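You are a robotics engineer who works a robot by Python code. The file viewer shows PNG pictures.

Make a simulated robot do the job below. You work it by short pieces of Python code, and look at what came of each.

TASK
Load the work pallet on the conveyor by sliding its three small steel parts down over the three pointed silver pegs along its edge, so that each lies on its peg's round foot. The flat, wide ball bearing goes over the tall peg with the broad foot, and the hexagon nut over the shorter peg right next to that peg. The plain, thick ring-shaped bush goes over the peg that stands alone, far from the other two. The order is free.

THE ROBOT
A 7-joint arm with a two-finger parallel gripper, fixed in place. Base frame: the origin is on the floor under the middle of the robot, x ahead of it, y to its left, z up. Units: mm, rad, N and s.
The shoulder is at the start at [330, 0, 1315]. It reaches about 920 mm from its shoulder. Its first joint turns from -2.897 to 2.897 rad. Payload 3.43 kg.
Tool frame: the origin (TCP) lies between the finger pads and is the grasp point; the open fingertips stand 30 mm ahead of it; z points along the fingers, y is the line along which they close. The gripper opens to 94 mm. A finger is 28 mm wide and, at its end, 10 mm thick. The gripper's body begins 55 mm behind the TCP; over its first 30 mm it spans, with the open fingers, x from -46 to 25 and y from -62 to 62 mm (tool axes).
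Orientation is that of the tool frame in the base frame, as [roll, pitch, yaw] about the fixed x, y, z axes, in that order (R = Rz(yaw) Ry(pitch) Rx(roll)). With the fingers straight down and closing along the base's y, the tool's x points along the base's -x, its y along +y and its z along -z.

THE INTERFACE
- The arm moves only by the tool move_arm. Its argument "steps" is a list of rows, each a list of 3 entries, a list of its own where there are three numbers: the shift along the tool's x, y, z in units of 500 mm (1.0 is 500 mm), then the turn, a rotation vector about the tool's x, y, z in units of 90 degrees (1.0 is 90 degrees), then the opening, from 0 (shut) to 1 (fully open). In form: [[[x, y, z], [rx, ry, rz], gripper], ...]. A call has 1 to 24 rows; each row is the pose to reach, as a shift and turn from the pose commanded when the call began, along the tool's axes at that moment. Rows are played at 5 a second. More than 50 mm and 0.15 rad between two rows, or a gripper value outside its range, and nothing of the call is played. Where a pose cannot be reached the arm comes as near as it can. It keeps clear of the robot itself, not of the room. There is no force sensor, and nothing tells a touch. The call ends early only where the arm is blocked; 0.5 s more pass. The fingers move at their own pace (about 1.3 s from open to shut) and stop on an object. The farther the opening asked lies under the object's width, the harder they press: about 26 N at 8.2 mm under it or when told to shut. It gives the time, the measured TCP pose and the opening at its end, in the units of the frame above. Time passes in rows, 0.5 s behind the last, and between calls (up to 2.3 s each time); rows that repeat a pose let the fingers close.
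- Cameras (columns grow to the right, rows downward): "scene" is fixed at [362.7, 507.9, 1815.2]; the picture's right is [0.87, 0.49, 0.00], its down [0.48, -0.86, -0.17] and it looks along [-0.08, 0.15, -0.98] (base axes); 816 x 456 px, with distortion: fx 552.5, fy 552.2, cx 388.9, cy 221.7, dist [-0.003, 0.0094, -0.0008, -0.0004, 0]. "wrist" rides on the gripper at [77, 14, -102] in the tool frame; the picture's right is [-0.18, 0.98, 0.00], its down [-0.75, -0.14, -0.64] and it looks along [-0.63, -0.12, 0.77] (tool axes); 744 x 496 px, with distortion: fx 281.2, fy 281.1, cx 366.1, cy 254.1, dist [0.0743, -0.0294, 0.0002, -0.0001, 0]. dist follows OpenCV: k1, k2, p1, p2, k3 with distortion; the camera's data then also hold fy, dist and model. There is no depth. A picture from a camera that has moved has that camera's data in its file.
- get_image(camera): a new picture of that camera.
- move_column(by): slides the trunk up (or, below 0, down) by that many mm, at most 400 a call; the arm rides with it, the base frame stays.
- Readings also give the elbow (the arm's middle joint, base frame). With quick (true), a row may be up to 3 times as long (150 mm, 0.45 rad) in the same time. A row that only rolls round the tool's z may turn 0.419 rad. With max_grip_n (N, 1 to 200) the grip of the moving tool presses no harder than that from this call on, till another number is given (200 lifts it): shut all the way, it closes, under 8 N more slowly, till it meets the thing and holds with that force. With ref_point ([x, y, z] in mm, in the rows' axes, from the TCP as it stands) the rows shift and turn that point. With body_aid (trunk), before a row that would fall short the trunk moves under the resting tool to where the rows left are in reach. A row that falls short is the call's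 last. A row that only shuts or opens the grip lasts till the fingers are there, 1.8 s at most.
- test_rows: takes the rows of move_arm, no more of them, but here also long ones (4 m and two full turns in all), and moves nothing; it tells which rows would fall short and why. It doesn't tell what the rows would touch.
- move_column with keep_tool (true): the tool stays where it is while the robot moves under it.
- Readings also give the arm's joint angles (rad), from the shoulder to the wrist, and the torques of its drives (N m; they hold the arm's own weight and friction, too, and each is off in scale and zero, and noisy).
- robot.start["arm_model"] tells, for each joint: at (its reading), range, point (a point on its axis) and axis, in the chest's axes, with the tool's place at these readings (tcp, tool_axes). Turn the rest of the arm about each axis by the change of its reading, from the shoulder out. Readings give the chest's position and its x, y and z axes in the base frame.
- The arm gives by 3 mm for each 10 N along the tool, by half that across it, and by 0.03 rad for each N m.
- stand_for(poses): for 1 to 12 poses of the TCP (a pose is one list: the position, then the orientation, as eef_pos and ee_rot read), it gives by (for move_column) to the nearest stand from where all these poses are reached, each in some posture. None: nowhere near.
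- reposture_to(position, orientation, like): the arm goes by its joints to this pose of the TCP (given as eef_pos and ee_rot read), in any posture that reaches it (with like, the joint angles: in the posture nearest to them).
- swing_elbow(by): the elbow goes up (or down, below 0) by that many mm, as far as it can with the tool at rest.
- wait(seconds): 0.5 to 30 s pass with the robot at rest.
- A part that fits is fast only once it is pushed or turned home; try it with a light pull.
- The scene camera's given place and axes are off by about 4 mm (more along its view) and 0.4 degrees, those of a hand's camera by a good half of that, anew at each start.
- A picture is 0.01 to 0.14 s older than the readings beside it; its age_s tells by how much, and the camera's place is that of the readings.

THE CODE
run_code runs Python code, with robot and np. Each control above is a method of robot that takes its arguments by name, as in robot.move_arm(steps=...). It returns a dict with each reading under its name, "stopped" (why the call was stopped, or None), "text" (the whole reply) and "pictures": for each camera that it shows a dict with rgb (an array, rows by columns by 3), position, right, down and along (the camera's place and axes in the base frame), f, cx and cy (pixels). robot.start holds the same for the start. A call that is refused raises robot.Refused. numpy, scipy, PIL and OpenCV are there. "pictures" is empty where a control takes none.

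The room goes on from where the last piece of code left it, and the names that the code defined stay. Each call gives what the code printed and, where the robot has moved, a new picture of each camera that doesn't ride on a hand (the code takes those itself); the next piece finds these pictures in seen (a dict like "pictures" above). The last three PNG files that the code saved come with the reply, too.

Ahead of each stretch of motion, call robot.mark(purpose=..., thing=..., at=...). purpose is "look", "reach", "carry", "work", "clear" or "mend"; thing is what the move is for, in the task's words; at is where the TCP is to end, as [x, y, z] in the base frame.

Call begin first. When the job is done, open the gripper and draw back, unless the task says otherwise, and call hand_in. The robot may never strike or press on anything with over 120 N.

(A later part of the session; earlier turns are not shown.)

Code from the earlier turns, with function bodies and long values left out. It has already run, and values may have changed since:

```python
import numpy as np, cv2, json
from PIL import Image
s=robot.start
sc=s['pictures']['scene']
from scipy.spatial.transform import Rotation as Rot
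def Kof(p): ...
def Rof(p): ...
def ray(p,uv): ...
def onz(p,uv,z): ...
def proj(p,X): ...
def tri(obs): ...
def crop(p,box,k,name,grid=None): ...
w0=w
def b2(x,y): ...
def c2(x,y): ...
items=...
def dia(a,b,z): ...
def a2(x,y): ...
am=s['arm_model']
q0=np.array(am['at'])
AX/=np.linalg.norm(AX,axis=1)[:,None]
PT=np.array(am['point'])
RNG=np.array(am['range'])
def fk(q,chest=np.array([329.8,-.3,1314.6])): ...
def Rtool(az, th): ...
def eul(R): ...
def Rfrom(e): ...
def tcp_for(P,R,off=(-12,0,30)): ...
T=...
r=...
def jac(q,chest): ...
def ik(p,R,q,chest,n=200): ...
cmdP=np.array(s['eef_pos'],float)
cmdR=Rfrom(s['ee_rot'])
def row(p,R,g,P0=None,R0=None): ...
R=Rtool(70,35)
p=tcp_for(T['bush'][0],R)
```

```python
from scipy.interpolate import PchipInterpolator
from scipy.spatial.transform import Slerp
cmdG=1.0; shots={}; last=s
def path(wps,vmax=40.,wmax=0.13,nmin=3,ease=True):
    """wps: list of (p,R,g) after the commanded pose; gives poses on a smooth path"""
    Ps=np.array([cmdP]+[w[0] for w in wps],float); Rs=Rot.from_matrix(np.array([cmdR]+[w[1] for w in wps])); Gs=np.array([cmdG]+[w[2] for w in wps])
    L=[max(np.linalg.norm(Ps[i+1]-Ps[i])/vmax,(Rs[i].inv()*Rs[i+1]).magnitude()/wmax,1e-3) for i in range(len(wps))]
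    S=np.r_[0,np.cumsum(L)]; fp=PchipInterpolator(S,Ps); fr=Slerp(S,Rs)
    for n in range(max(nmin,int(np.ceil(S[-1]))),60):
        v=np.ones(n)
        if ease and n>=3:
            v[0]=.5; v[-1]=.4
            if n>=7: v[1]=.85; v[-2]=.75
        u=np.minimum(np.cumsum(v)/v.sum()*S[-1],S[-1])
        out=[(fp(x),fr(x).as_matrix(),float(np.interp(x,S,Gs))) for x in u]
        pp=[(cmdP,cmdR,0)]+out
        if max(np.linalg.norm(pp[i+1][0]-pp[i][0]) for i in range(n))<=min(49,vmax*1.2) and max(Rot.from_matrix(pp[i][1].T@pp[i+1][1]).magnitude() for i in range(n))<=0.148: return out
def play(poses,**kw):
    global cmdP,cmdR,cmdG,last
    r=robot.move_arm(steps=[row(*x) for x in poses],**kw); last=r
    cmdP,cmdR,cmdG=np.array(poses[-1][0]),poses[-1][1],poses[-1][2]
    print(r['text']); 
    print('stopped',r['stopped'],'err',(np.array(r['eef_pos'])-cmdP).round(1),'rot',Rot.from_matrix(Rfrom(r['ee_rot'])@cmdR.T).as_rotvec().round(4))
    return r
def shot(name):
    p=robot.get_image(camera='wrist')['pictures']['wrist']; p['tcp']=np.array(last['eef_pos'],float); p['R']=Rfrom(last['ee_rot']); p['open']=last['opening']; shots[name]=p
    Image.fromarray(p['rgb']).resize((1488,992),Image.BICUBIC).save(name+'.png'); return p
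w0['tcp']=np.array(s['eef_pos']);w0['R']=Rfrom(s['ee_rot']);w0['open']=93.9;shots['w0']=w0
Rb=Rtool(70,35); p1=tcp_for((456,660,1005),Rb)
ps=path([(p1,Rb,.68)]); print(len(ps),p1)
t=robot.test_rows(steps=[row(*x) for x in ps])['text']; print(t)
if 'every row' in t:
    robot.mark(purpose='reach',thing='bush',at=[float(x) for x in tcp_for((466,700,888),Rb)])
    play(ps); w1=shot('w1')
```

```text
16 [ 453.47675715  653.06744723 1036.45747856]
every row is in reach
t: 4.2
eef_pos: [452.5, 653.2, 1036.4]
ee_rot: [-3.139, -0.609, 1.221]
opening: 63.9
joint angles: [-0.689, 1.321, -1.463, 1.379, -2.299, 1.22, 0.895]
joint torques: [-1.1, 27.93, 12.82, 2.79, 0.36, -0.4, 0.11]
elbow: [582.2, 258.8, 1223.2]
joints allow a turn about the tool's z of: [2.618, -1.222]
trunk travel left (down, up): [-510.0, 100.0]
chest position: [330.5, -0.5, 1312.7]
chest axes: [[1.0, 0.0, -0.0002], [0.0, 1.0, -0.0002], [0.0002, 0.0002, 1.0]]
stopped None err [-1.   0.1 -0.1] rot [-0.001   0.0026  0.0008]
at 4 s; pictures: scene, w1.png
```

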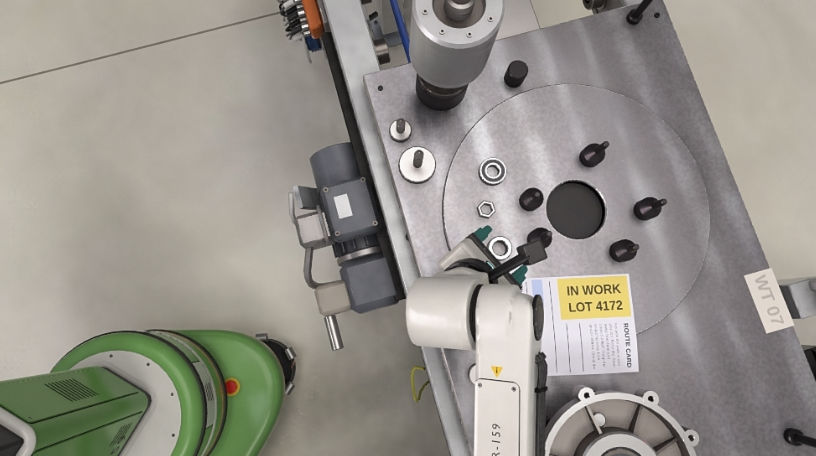

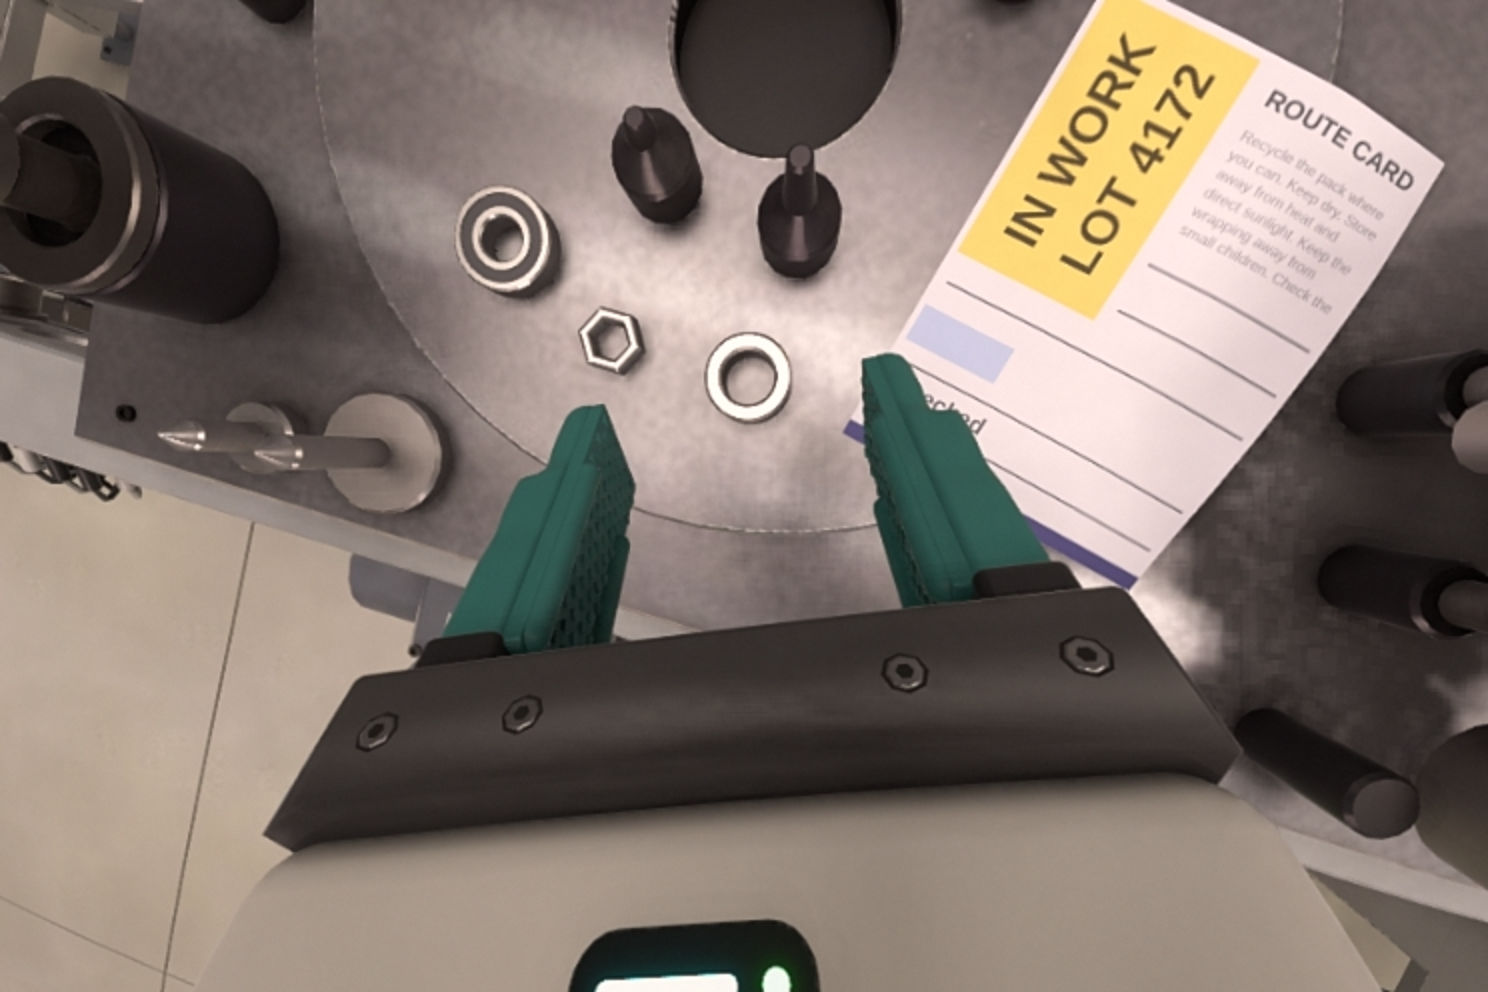

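```python
sc1=seen['scene']
print({k:v for k,v in w1.items() if k!='rgb'})
crop(w1,(215,40,435,220),6,'a.png')
crop(w1,(70,170,240,270),8,'b.png')
crop(sc1,(400,210,570,350),8,'c.png')
```

```text
{'position': array([ 469.4,  650.2, 1164.3]), 'right': array([ 0.8724, -0.477 , -0.107 ]), 'down': array([-0.4684, -0.8782,  0.0962]), 'along': array([-0.1397, -0.0338, -0.9896]), 'f': 281.2, 'cx': 366.1, 'cy': 254.1, 'fy': 281.1, 'dist': array([ 0.0743, -0.0294,  0.0002, -0.0001,  0.    ]), 'model': 'radial', 'age_s': 0.029, 'tcp': array([ 452.5,  653.2, 1036.4]), 'R': array([[ 0.28109487,  0.93994765,  0.19360809],
       [ 0.77055   , -0.34131202,  0.53829249],
       [ 0.57204753, -0.00212655, -0.82021772]]), 'open': 63.9}
at 4 s; pictures: a.png, b.png, c.png
```

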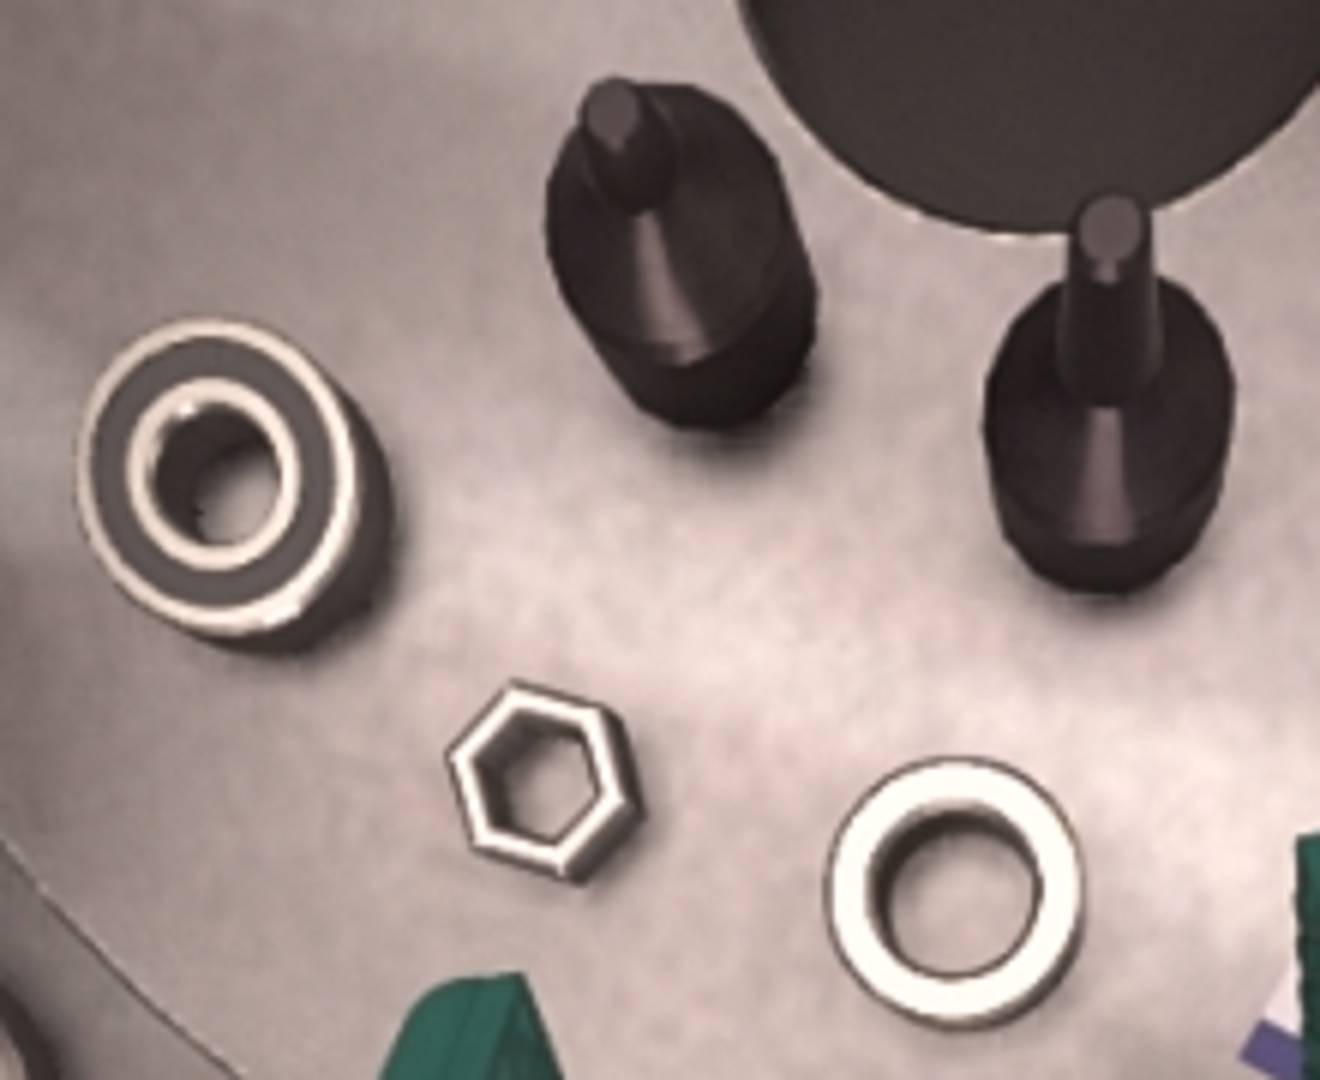

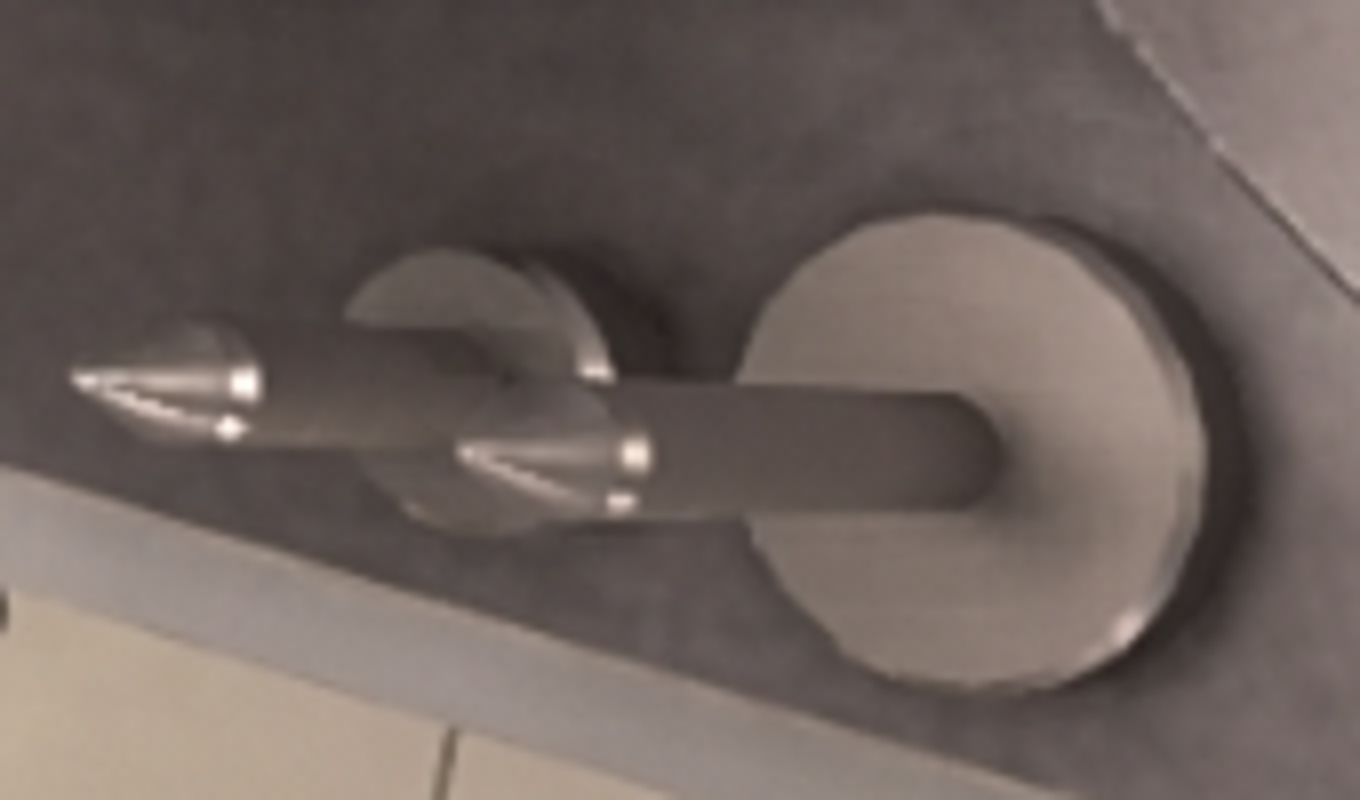

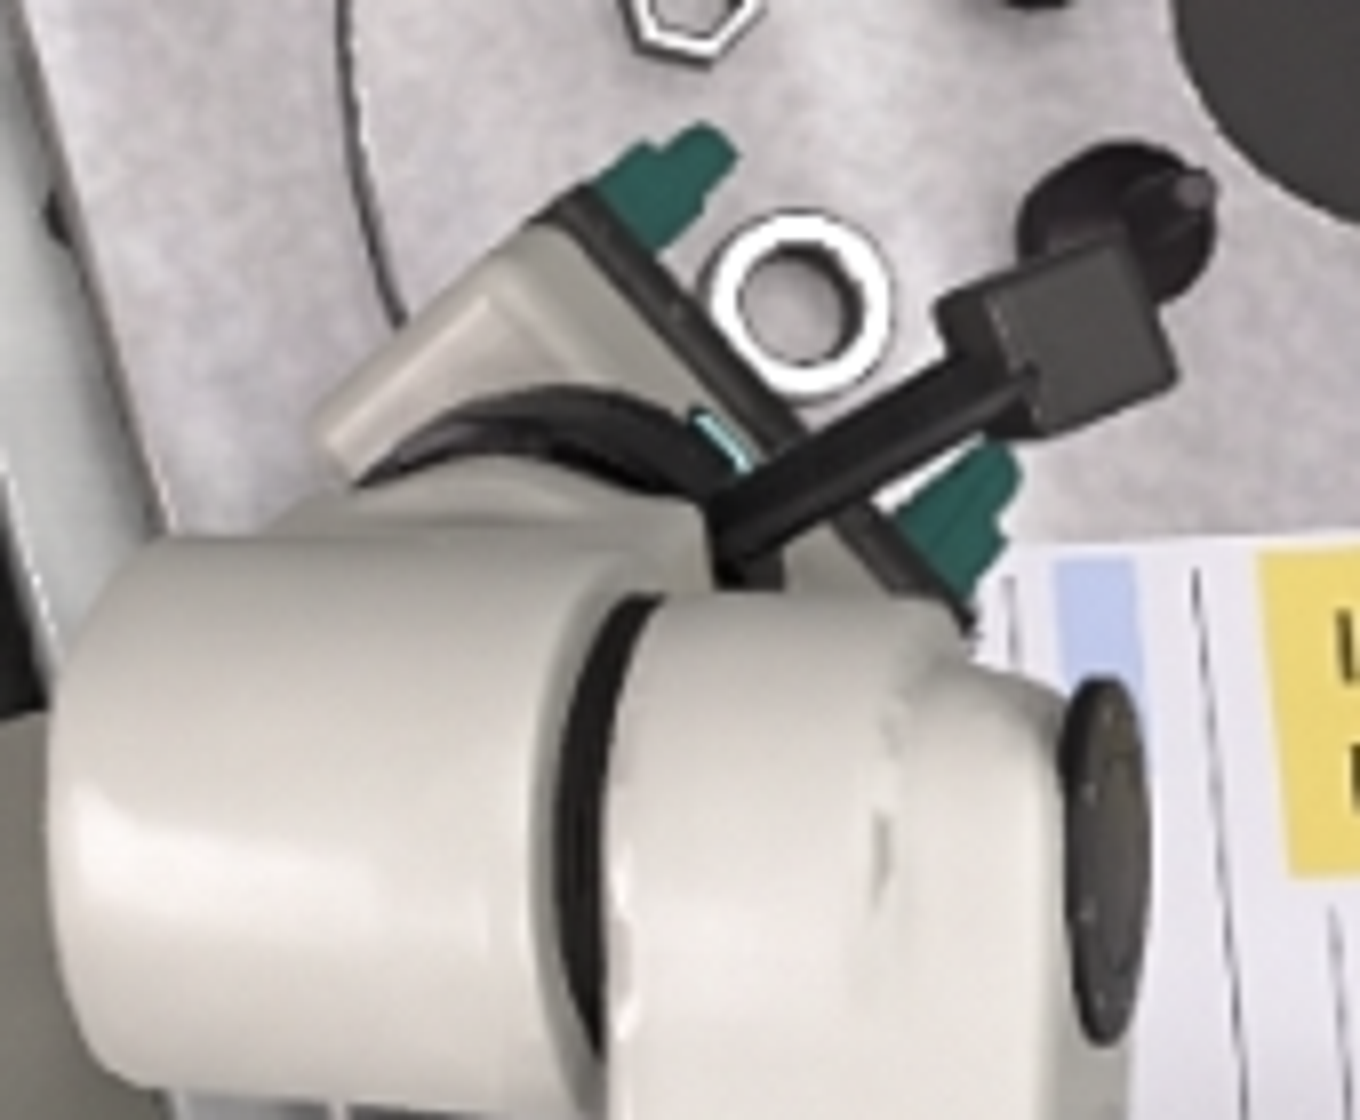

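```python
def cropg(p,box,k,name,gam=0.7):
    a=(255*(p['rgb']/255.)**gam).astype(np.uint8)
    im=Image.fromarray(a).crop(box); im=im.resize((im.width*k,im.height*k),Image.BICUBIC); im.save(name); return im
cropg(w1,(210,190,330,335),8,'a.png')
cropg(w0,(180,190,300,335),8,'b.png')
cropg(w0,(450,160,600,305),8,'c.png')
```

```text
at 4 s; pictures: a.png, b.png, c.png
```

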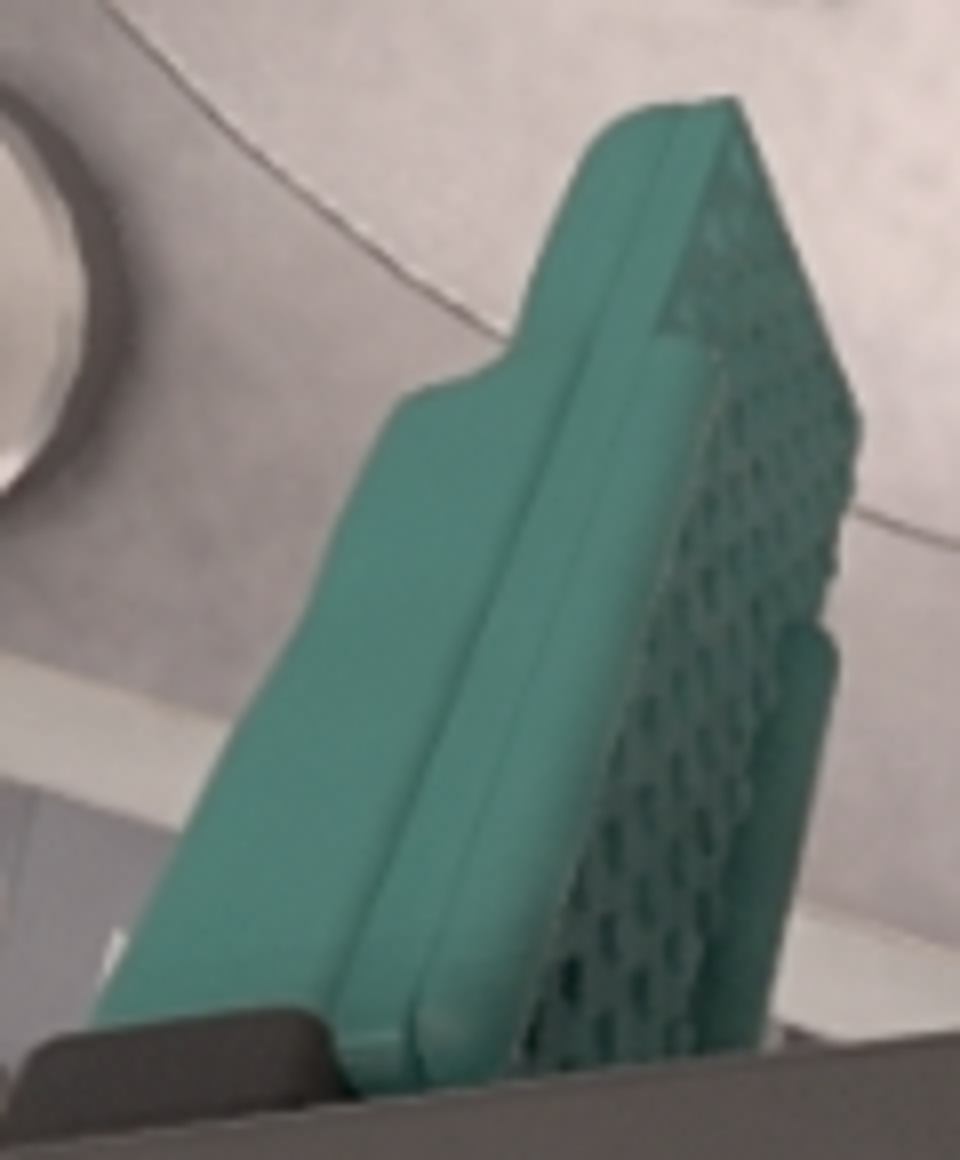

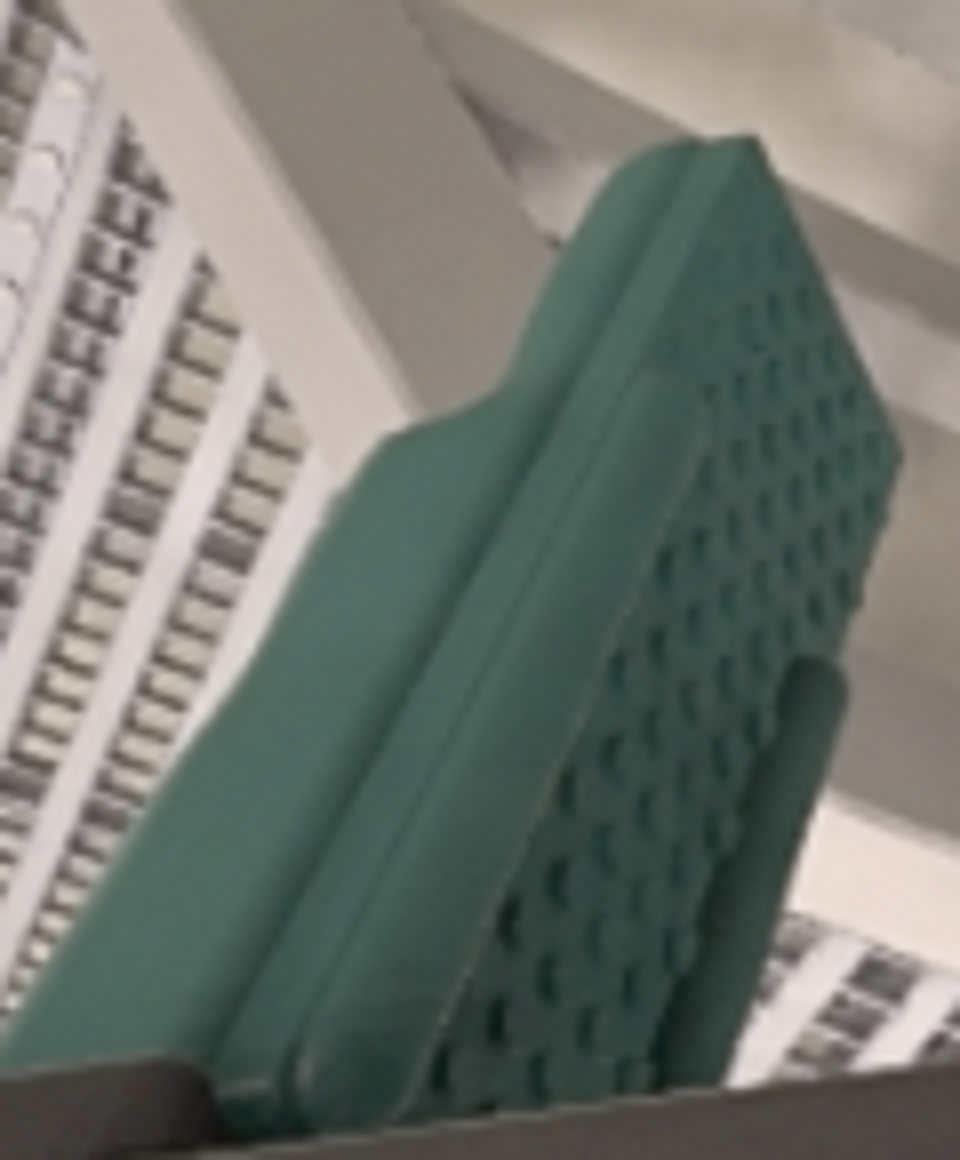

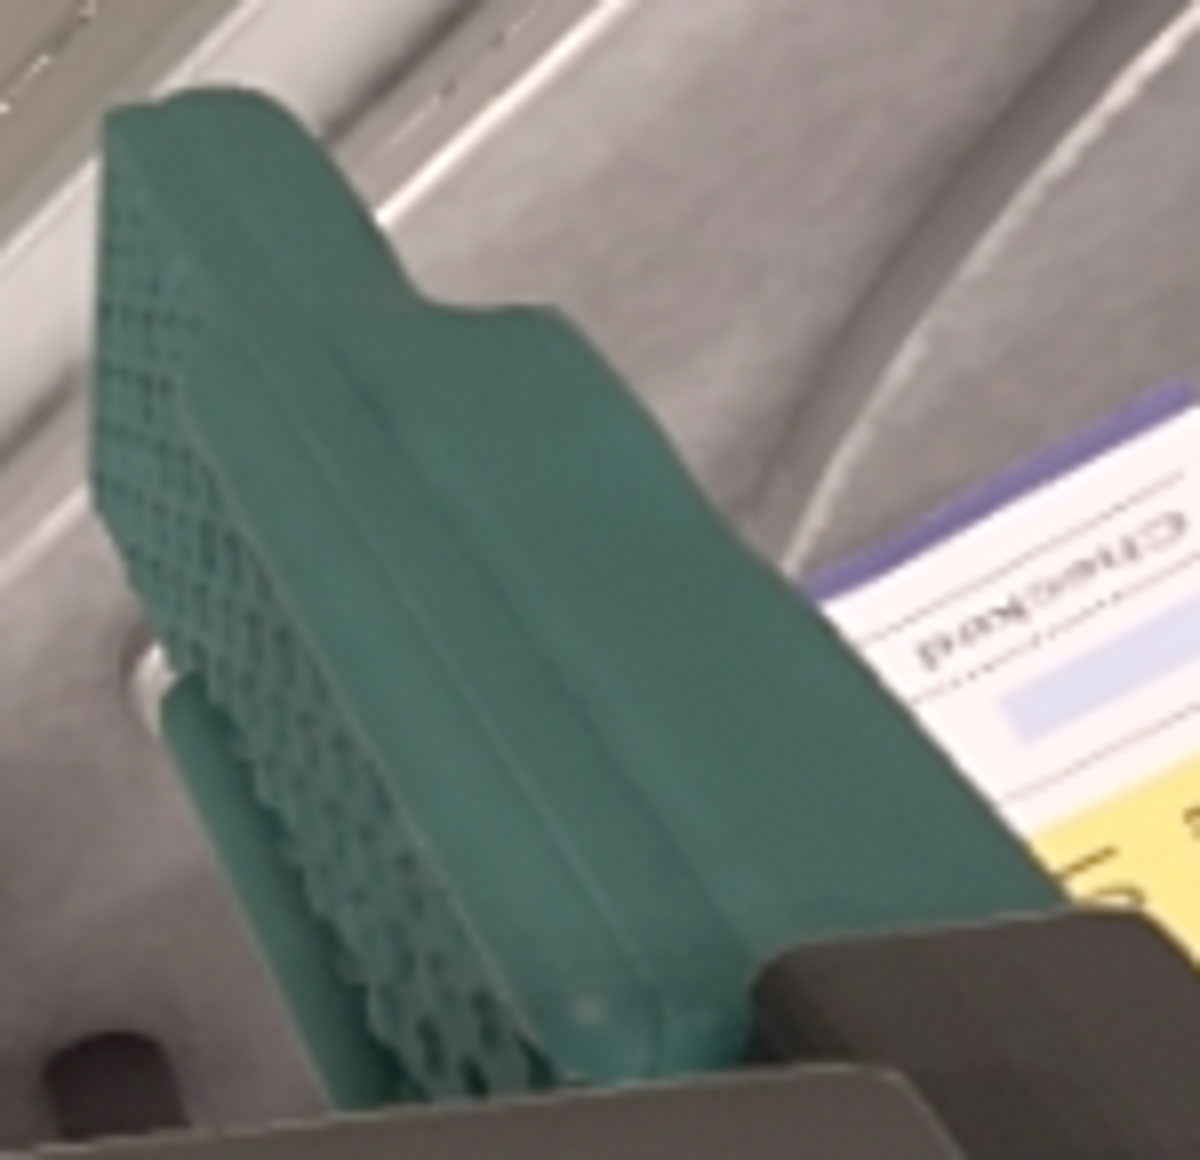

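```python
def cp(box,k): return lambda x,y:(box[0]+(x+.5)/k-.5,box[1]+(y+.5)/k-.5)
def toolcam(p):
    R=p['R']; d=dict(p); d['position']=R.T@(p['position']-p['tcp'])
    for k in('right','down','along'): d[k]=R.T@p[k]
    return d
tc0,tc1=toolcam(w0),toolcam(w1)
print(tc0['position'],tc1['position'],Rof(tc0).round(4),Rof(tc1).round(4),sep='\n')
fa=cp((210,190),8);fb=cp((180,190),8);fc=cp((450,160),8)
def shifted(tc,dy): d=dict(tc); d['position']=tc['position']-np.array([0,dy,0]); return d
for nm,a,b,c in [('near',(737,97),(755,138),(106,108)),('far',(860,425),(902,455),(92,495)),('far rib start',(800,625),(800,658),(195,670)),('far rib top',(838,660),(850,690),(162,710))]:
    print(nm,tri([(shifted(tc1,-63.9/2),fa(*a)),(shifted(tc0,-93.9/2),fb(*b)),(shifted(tc0,93.9/2),fc(*c))]), tri([(shifted(tc1,-63.9/2),fa(*a)),(shifted(tc0,-93.9/2),fb(*b))])[0])
ga=cp((215,40),6); gb=cp((70,170),8); sb=cp((380,105),14); scc=cp((465,150),11)
obs={'bush':[(sc,scc(386,1078)),(w0,a2(558,606)),(w1,ga(955,890))],
'nut':[(sc,scc(237,651)),(w0,a2(908,305)),(w1,ga(538,776))],
'bear':[(sc,scc(308,229)),(w1,ga(216,477))],
'b2tip':[(sc,b2(716,935)),(w0,a2(900,912)),(w1,ga(1111,228))],
'b1tip':[(sc,b2(668,777)),(w1,ga(611,112))],
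'tallfoot':[(sc,sb(523,828)),(w1,gb(962,450))],
'shortfoot':[(sc,sb(288,347)),(w1,gb(470,392))],
'talltip':[(sc,sb(552,660)),(w1,gb(458,452))],
'shorttip':[(sc,sb(293,215)),(w1,gb(70,377))],
'card1':[(sc,c2(322,119)),(w0,a2(228,705)),(w1,(421,215.5))],
'card2':[(sc,c2(346,506)),(w1,(566,294.5))],
'card3':[(sc,c2(875,486)),(w1,(722,81.5))],
'hole':[(sc,b2(41,352)),(w1,(62.5,206))],
'post':[(sc,c2(322,765)),(w0,(440,297.5)),(w1,(691.5,403.5))]}
for k,o in obs.items():
    X,e=tri(o); print(k,X.round(1),np.round(e,1), tri(o[1:])[0].round(1) if len(o)>2 else '')
```

```text
[  76.69174865   14.00613936 -102.39171719]
[  75.60373182   16.63706621 -103.24874703]
[[-1.845e-01  9.828e-01  4.000e-04]
 [-7.543e-01 -1.414e-01 -6.411e-01]
 [-6.300e-01 -1.186e-01  7.675e-01]]
[[-1.835e-01  9.830e-01 -2.000e-04]
 [-7.534e-01 -1.407e-01 -6.423e-01]
 [-6.314e-01 -1.177e-01  7.664e-01]]
near (array([11.54188724,  1.65334684, 25.22005187]), [1.686873745839626, 1.1398680451473882, 0.8672622955521031]) [22.2025717  10.73391567  3.31511272]
far (array([-15.29725839,   1.64532476,  25.04436484]), [1.607478956499349, 1.2904646887696805, 0.36892096256124934]) [ 0.16348985 10.74779455  3.20445363]
far rib start (array([-12.23269323,   1.51784894,   1.13879199]), [2.1498478563226695, 1.5335036473691157, 0.9306081059519506]) [  6.9051488   13.279471   -21.90516851]
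far rib top (array([-19.03522035,   1.20642257,   5.3419296 ]), [2.2937917841414186, 1.5078866518246279, 1.2497898012929087]) [  1.60450051  13.10136948 -18.82727914]
bush [466.5 694.8 909.1] [4.6 0.3 4.7] [466.3 691.4 911. ]
nut [417.4 745.7 895.4] [4.5 0.8 5.1] [417.3 741.  898.7]
bear [393.8 817.6 879.1] [3.9 3.9] 
b2tip [517.5 742.2 958.6] [3.9 0.9 4.6] [515.4 736.9 962.6]
b1tip [477.6 811.  906.1] [1.4 1.4] 
tallfoot [273.4 763.4 872.9] [5.4 5.4] 
shortfoot [216.3 804.1 872.8] [6. 6.] 
talltip [272.9 763.3 943.4] [5.6 5.6] 
shorttip [216.1 804.1 921.1] [5.5 5.5] 
card1 [493.3 652.  891.3] [3.9 0.9 3.7] [493.1 649.5 892. ]
card2 [574.1 521.5 886.2] [0.5 0.5] 
card3 [758.4 630.3 883.5] [3.3 3.3] 
hole [143.3 860.3 861.1] [5.6 5.6] 
post [598.1 430.2 931.7] [1.2 1.  1. ] [597.8 429.5 931.6]
at 4 s; pictures: none, as the robot has not moved
```

```python
r=robot.get_image(camera='wrist'); p=r['pictures']['wrist']
print({k:v for k,v in r.items() if k!='pictures'})
print({k:v for k,v in p.items() if k!='rgb'})
g=lambda p:cv2.cvtColor(p['rgb'],cv2.COLOR_RGB2GRAY).astype(np.float32)
print(cv2.phaseCorrelate(g(w1)[20:170,200:700],g(p)[20:170,200:700]))
print(cv2.phaseCorrelate(g(w1)[300:480,150:600],g(w0)[300:480,150:600]))
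print(last['pictures'].keys())
q=np.array(last['joint angles']); pp,RR,pts,_=fk(q,np.array(last['chest position'])); print(pp,eul(RR),pts.round())
pp,RR,pts,_=fk(np.array(s['joint angles']),np.array(s['chest position'])); print(pp,eul(RR))
```

```text
{'stopped': None, 'text': 'taken', 'taken': ''}
{'position': array([ 469.4,  650.2, 1164.3]), 'right': array([ 0.8724, -0.477 , -0.107 ]), 'down': array([-0.4684, -0.8782,  0.0962]), 'along': array([-0.1397, -0.0338, -0.9896]), 'f': 281.2, 'cx': 366.1, 'cy': 254.1, 'fy': 281.1, 'dist': array([ 0.0743, -0.0294,  0.0002, -0.0001,  0.    ]), 'model': 'radial', 'age_s': 0.029}
((0.0061198526360044525, 0.005862162465120946), 0.9910317074839274)
((-0.4992371498248076, 0.0503615539283544), 0.22404739050217617)
dict_keys([])
[ 453.7371208   651.56591476 1036.67668997] [-3.13979755 -0.60899884  1.22230882] [[ 3.300e+02 -1.000e+00  1.413e+03]
 [ 3.300e+02 -1.000e+00  1.313e+03]
 [ 4.140e+02  6.800e+01  1.285e+03]
 [ 5.850e+02  2.570e+02  1.225e+03]
 [ 5.690e+02  3.680e+02  1.221e+03]
 [ 4.140e+02  5.410e+02  1.205e+03]
 [ 4.280e+02  5.790e+02  1.147e+03]]
[ 305.43921174  361.16021454 1138.61289991] [3.14110935e+00 8.11486528e-05 3.14000094e+00]
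at 4 s; pictures: none, as the robot has not moved
```

```python
w0['cmd']=(np.array(s['eef_pos']),Rtool(180,0)); w0['q']=s['joint angles']; w0['chest']=s['chest position']
w1['cmd']=(cmdP.copy(),cmdR.copy()); w1['q']=last['joint angles']; w1['chest']=last['chest position']
_shot=shot
def shot(name):
    p=_shot(name); p['cmd']=(cmdP.copy(),cmdR.copy()); p['q']=last['joint angles']; p['chest']=last['chest position']; return p
def fwd(az): return np.array([np.cos(np.radians(az)),np.sin(np.radians(az)),0])
CORN=np.array([-14,0,30.])
def grasp_tcp(C,az,th,d=3.):
    return np.array(C,float)-d*fwd(az)-Rtool(az,th)@CORN
p2=grasp_tcp((466.4,692.5,925),70,35)
ps=path([(p2,Rb,.68)],vmax=30); print(len(ps),p2)
robot.mark(purpose='reach',thing='bush',at=[float(x) for x in p2-[0,0,35]])
play(ps); w2=shot('w2')
```

```text
4 [463.41102972 684.28787164 957.60463144]
t: 5.5
eef_pos: [462.0, 683.4, 958.1]
ee_rot: [-3.139, -0.609, 1.224]
opening: 63.9
joint angles: [-0.784, 1.225, -1.484, 1.124, -2.347, 1.044, 0.812]
joint torques: [-0.52, 28.46, 11.8, 2.54, 0.46, -0.69, 0.09]
elbow: [551.1, 274.4, 1189.7]
joints allow a turn about the tool's z of: [2.618, -2.443]
trunk travel left (down, up): [-510.0, 100.0]
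chest position: [330.5, -0.5, 1312.7]
chest axes: [[1.0, 0.0, -0.0001], [0.0, 1.0, -0.0002], [0.0001, 0.0002, 1.0]]
stopped None err [-1.4 -0.9  0.5] rot [-0.001   0.0026  0.0038]
at 6 s; pictures: scene, w2.png
```

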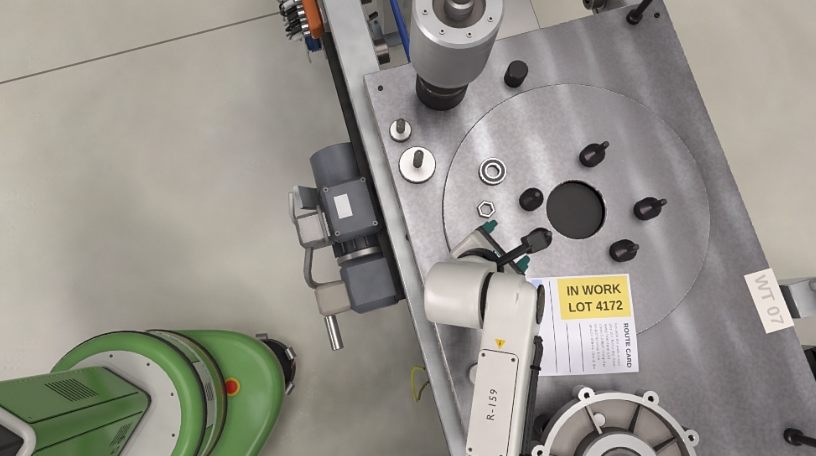

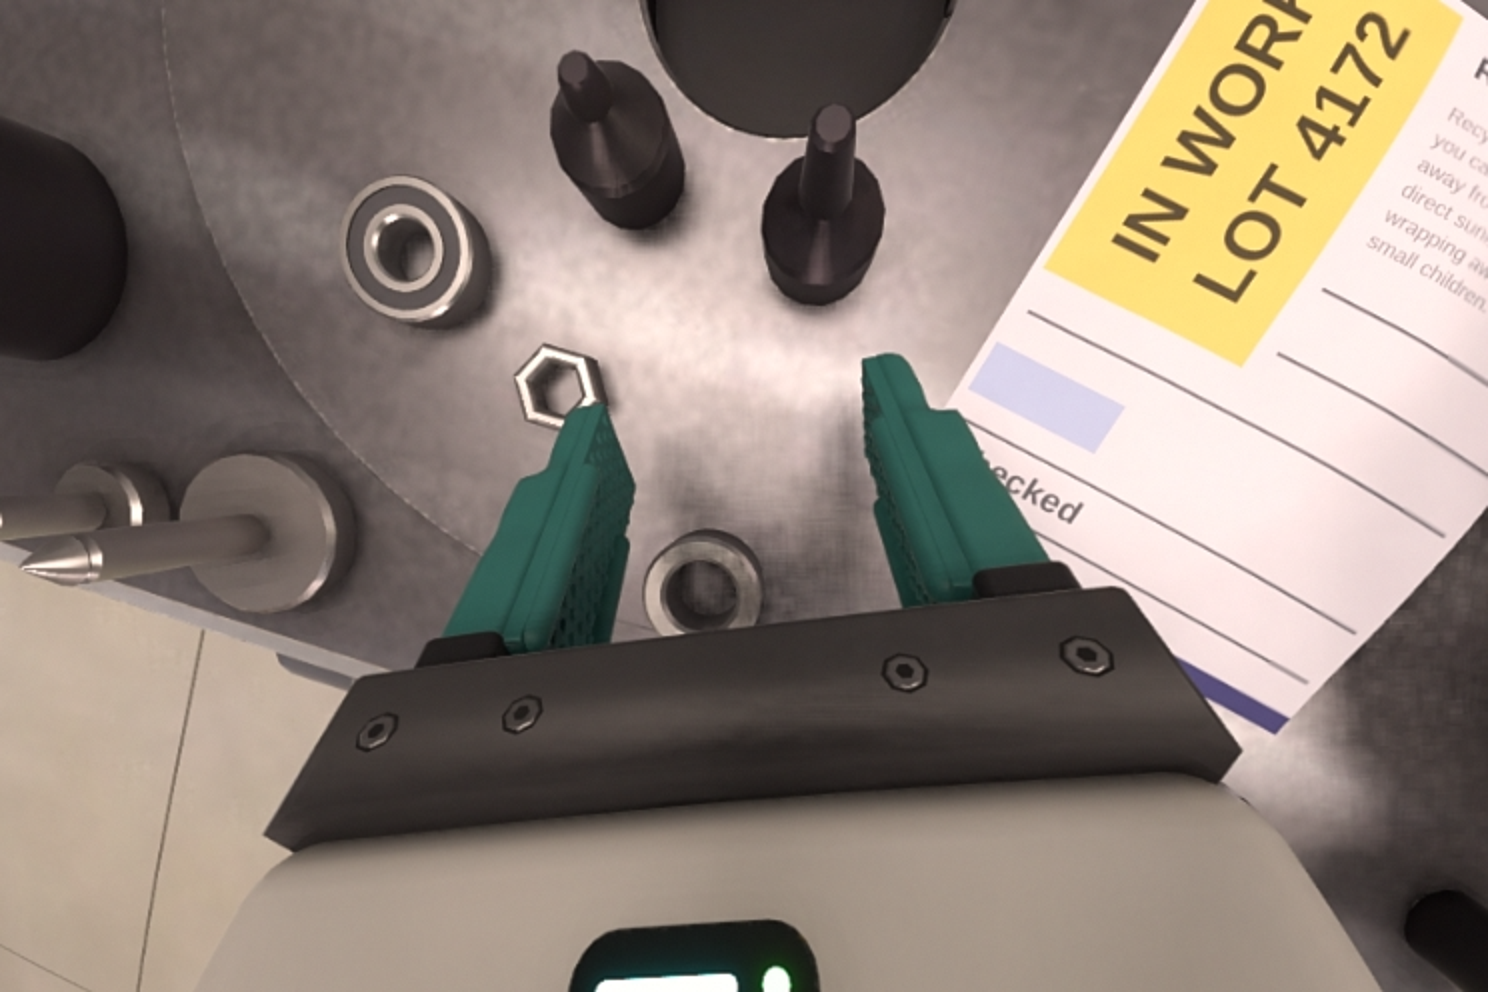

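```python
w2b=shot('w2b')
for k in ('bush','nut'):
    X=tri(obs[k][1:])[0]; print(k,X.round(1),proj(w2,X))
print('ring now',onz(w2,(351.3,294.7),908))
print('nut now',onz(w2,(278.5,193),898))
print({k:v for k,v in w2.items() if k!='rgb'})
cropg(w2b,(290,190,450,340),8,'a.png')
sc2=robot.get_image(camera='scene')['pictures']['scene']
crop(sc2,(420,200,570,340),8,'b.png')
```

```text
bush [466.3 691.4 911. ] [[370.41898423 223.07297618]]
nut [417.3 741.  898.7] [[273.52276381 193.07296458]]
ring now [432.98672912 656.81791312 908.        ]
nut now [420.08882798 739.61806063 898.        ]
{'position': array([ 479.4,  681.8, 1085.6]), 'right': array([ 0.873 , -0.4758, -0.1071]), 'down': array([-0.4671, -0.8789,  0.0971]), 'along': array([-0.1402, -0.0347, -0.9895]), 'f': 281.2, 'cx': 366.1, 'cy': 254.1, 'fy': 281.1, 'dist': array([ 0.0743, -0.0294,  0.0002, -0.0001,  0.    ]), 'model': 'radial', 'age_s': 0.024, 'tcp': array([462. , 683.4, 958.1]), 'R': array([[ 0.27878196,  0.94096735,  0.19199234],
       [ 0.77138982, -0.33849064,  0.53887089],
       [ 0.57204753, -0.00212655, -0.82021772]]), 'open': 63.9, 'cmd': (array([463.41102972, 684.28787164, 957.60463144]), array([[ 2.80166500e-01,  9.39692621e-01,  1.96174695e-01],
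       [ 7.69751131e-01, -3.42020143e-01,  5.38985545e-01],
       [ 5.73576436e-01, -1.11022302e-16, -8.19152044e-01]])), 'q': [-0.784, 1.225, -1.484, 1.124, -2.347, 1.044, 0.812], 'chest': [330.5, -0.5, 1312.7]}
at 6 s; pictures: w2b.png, a.png, b.png
```

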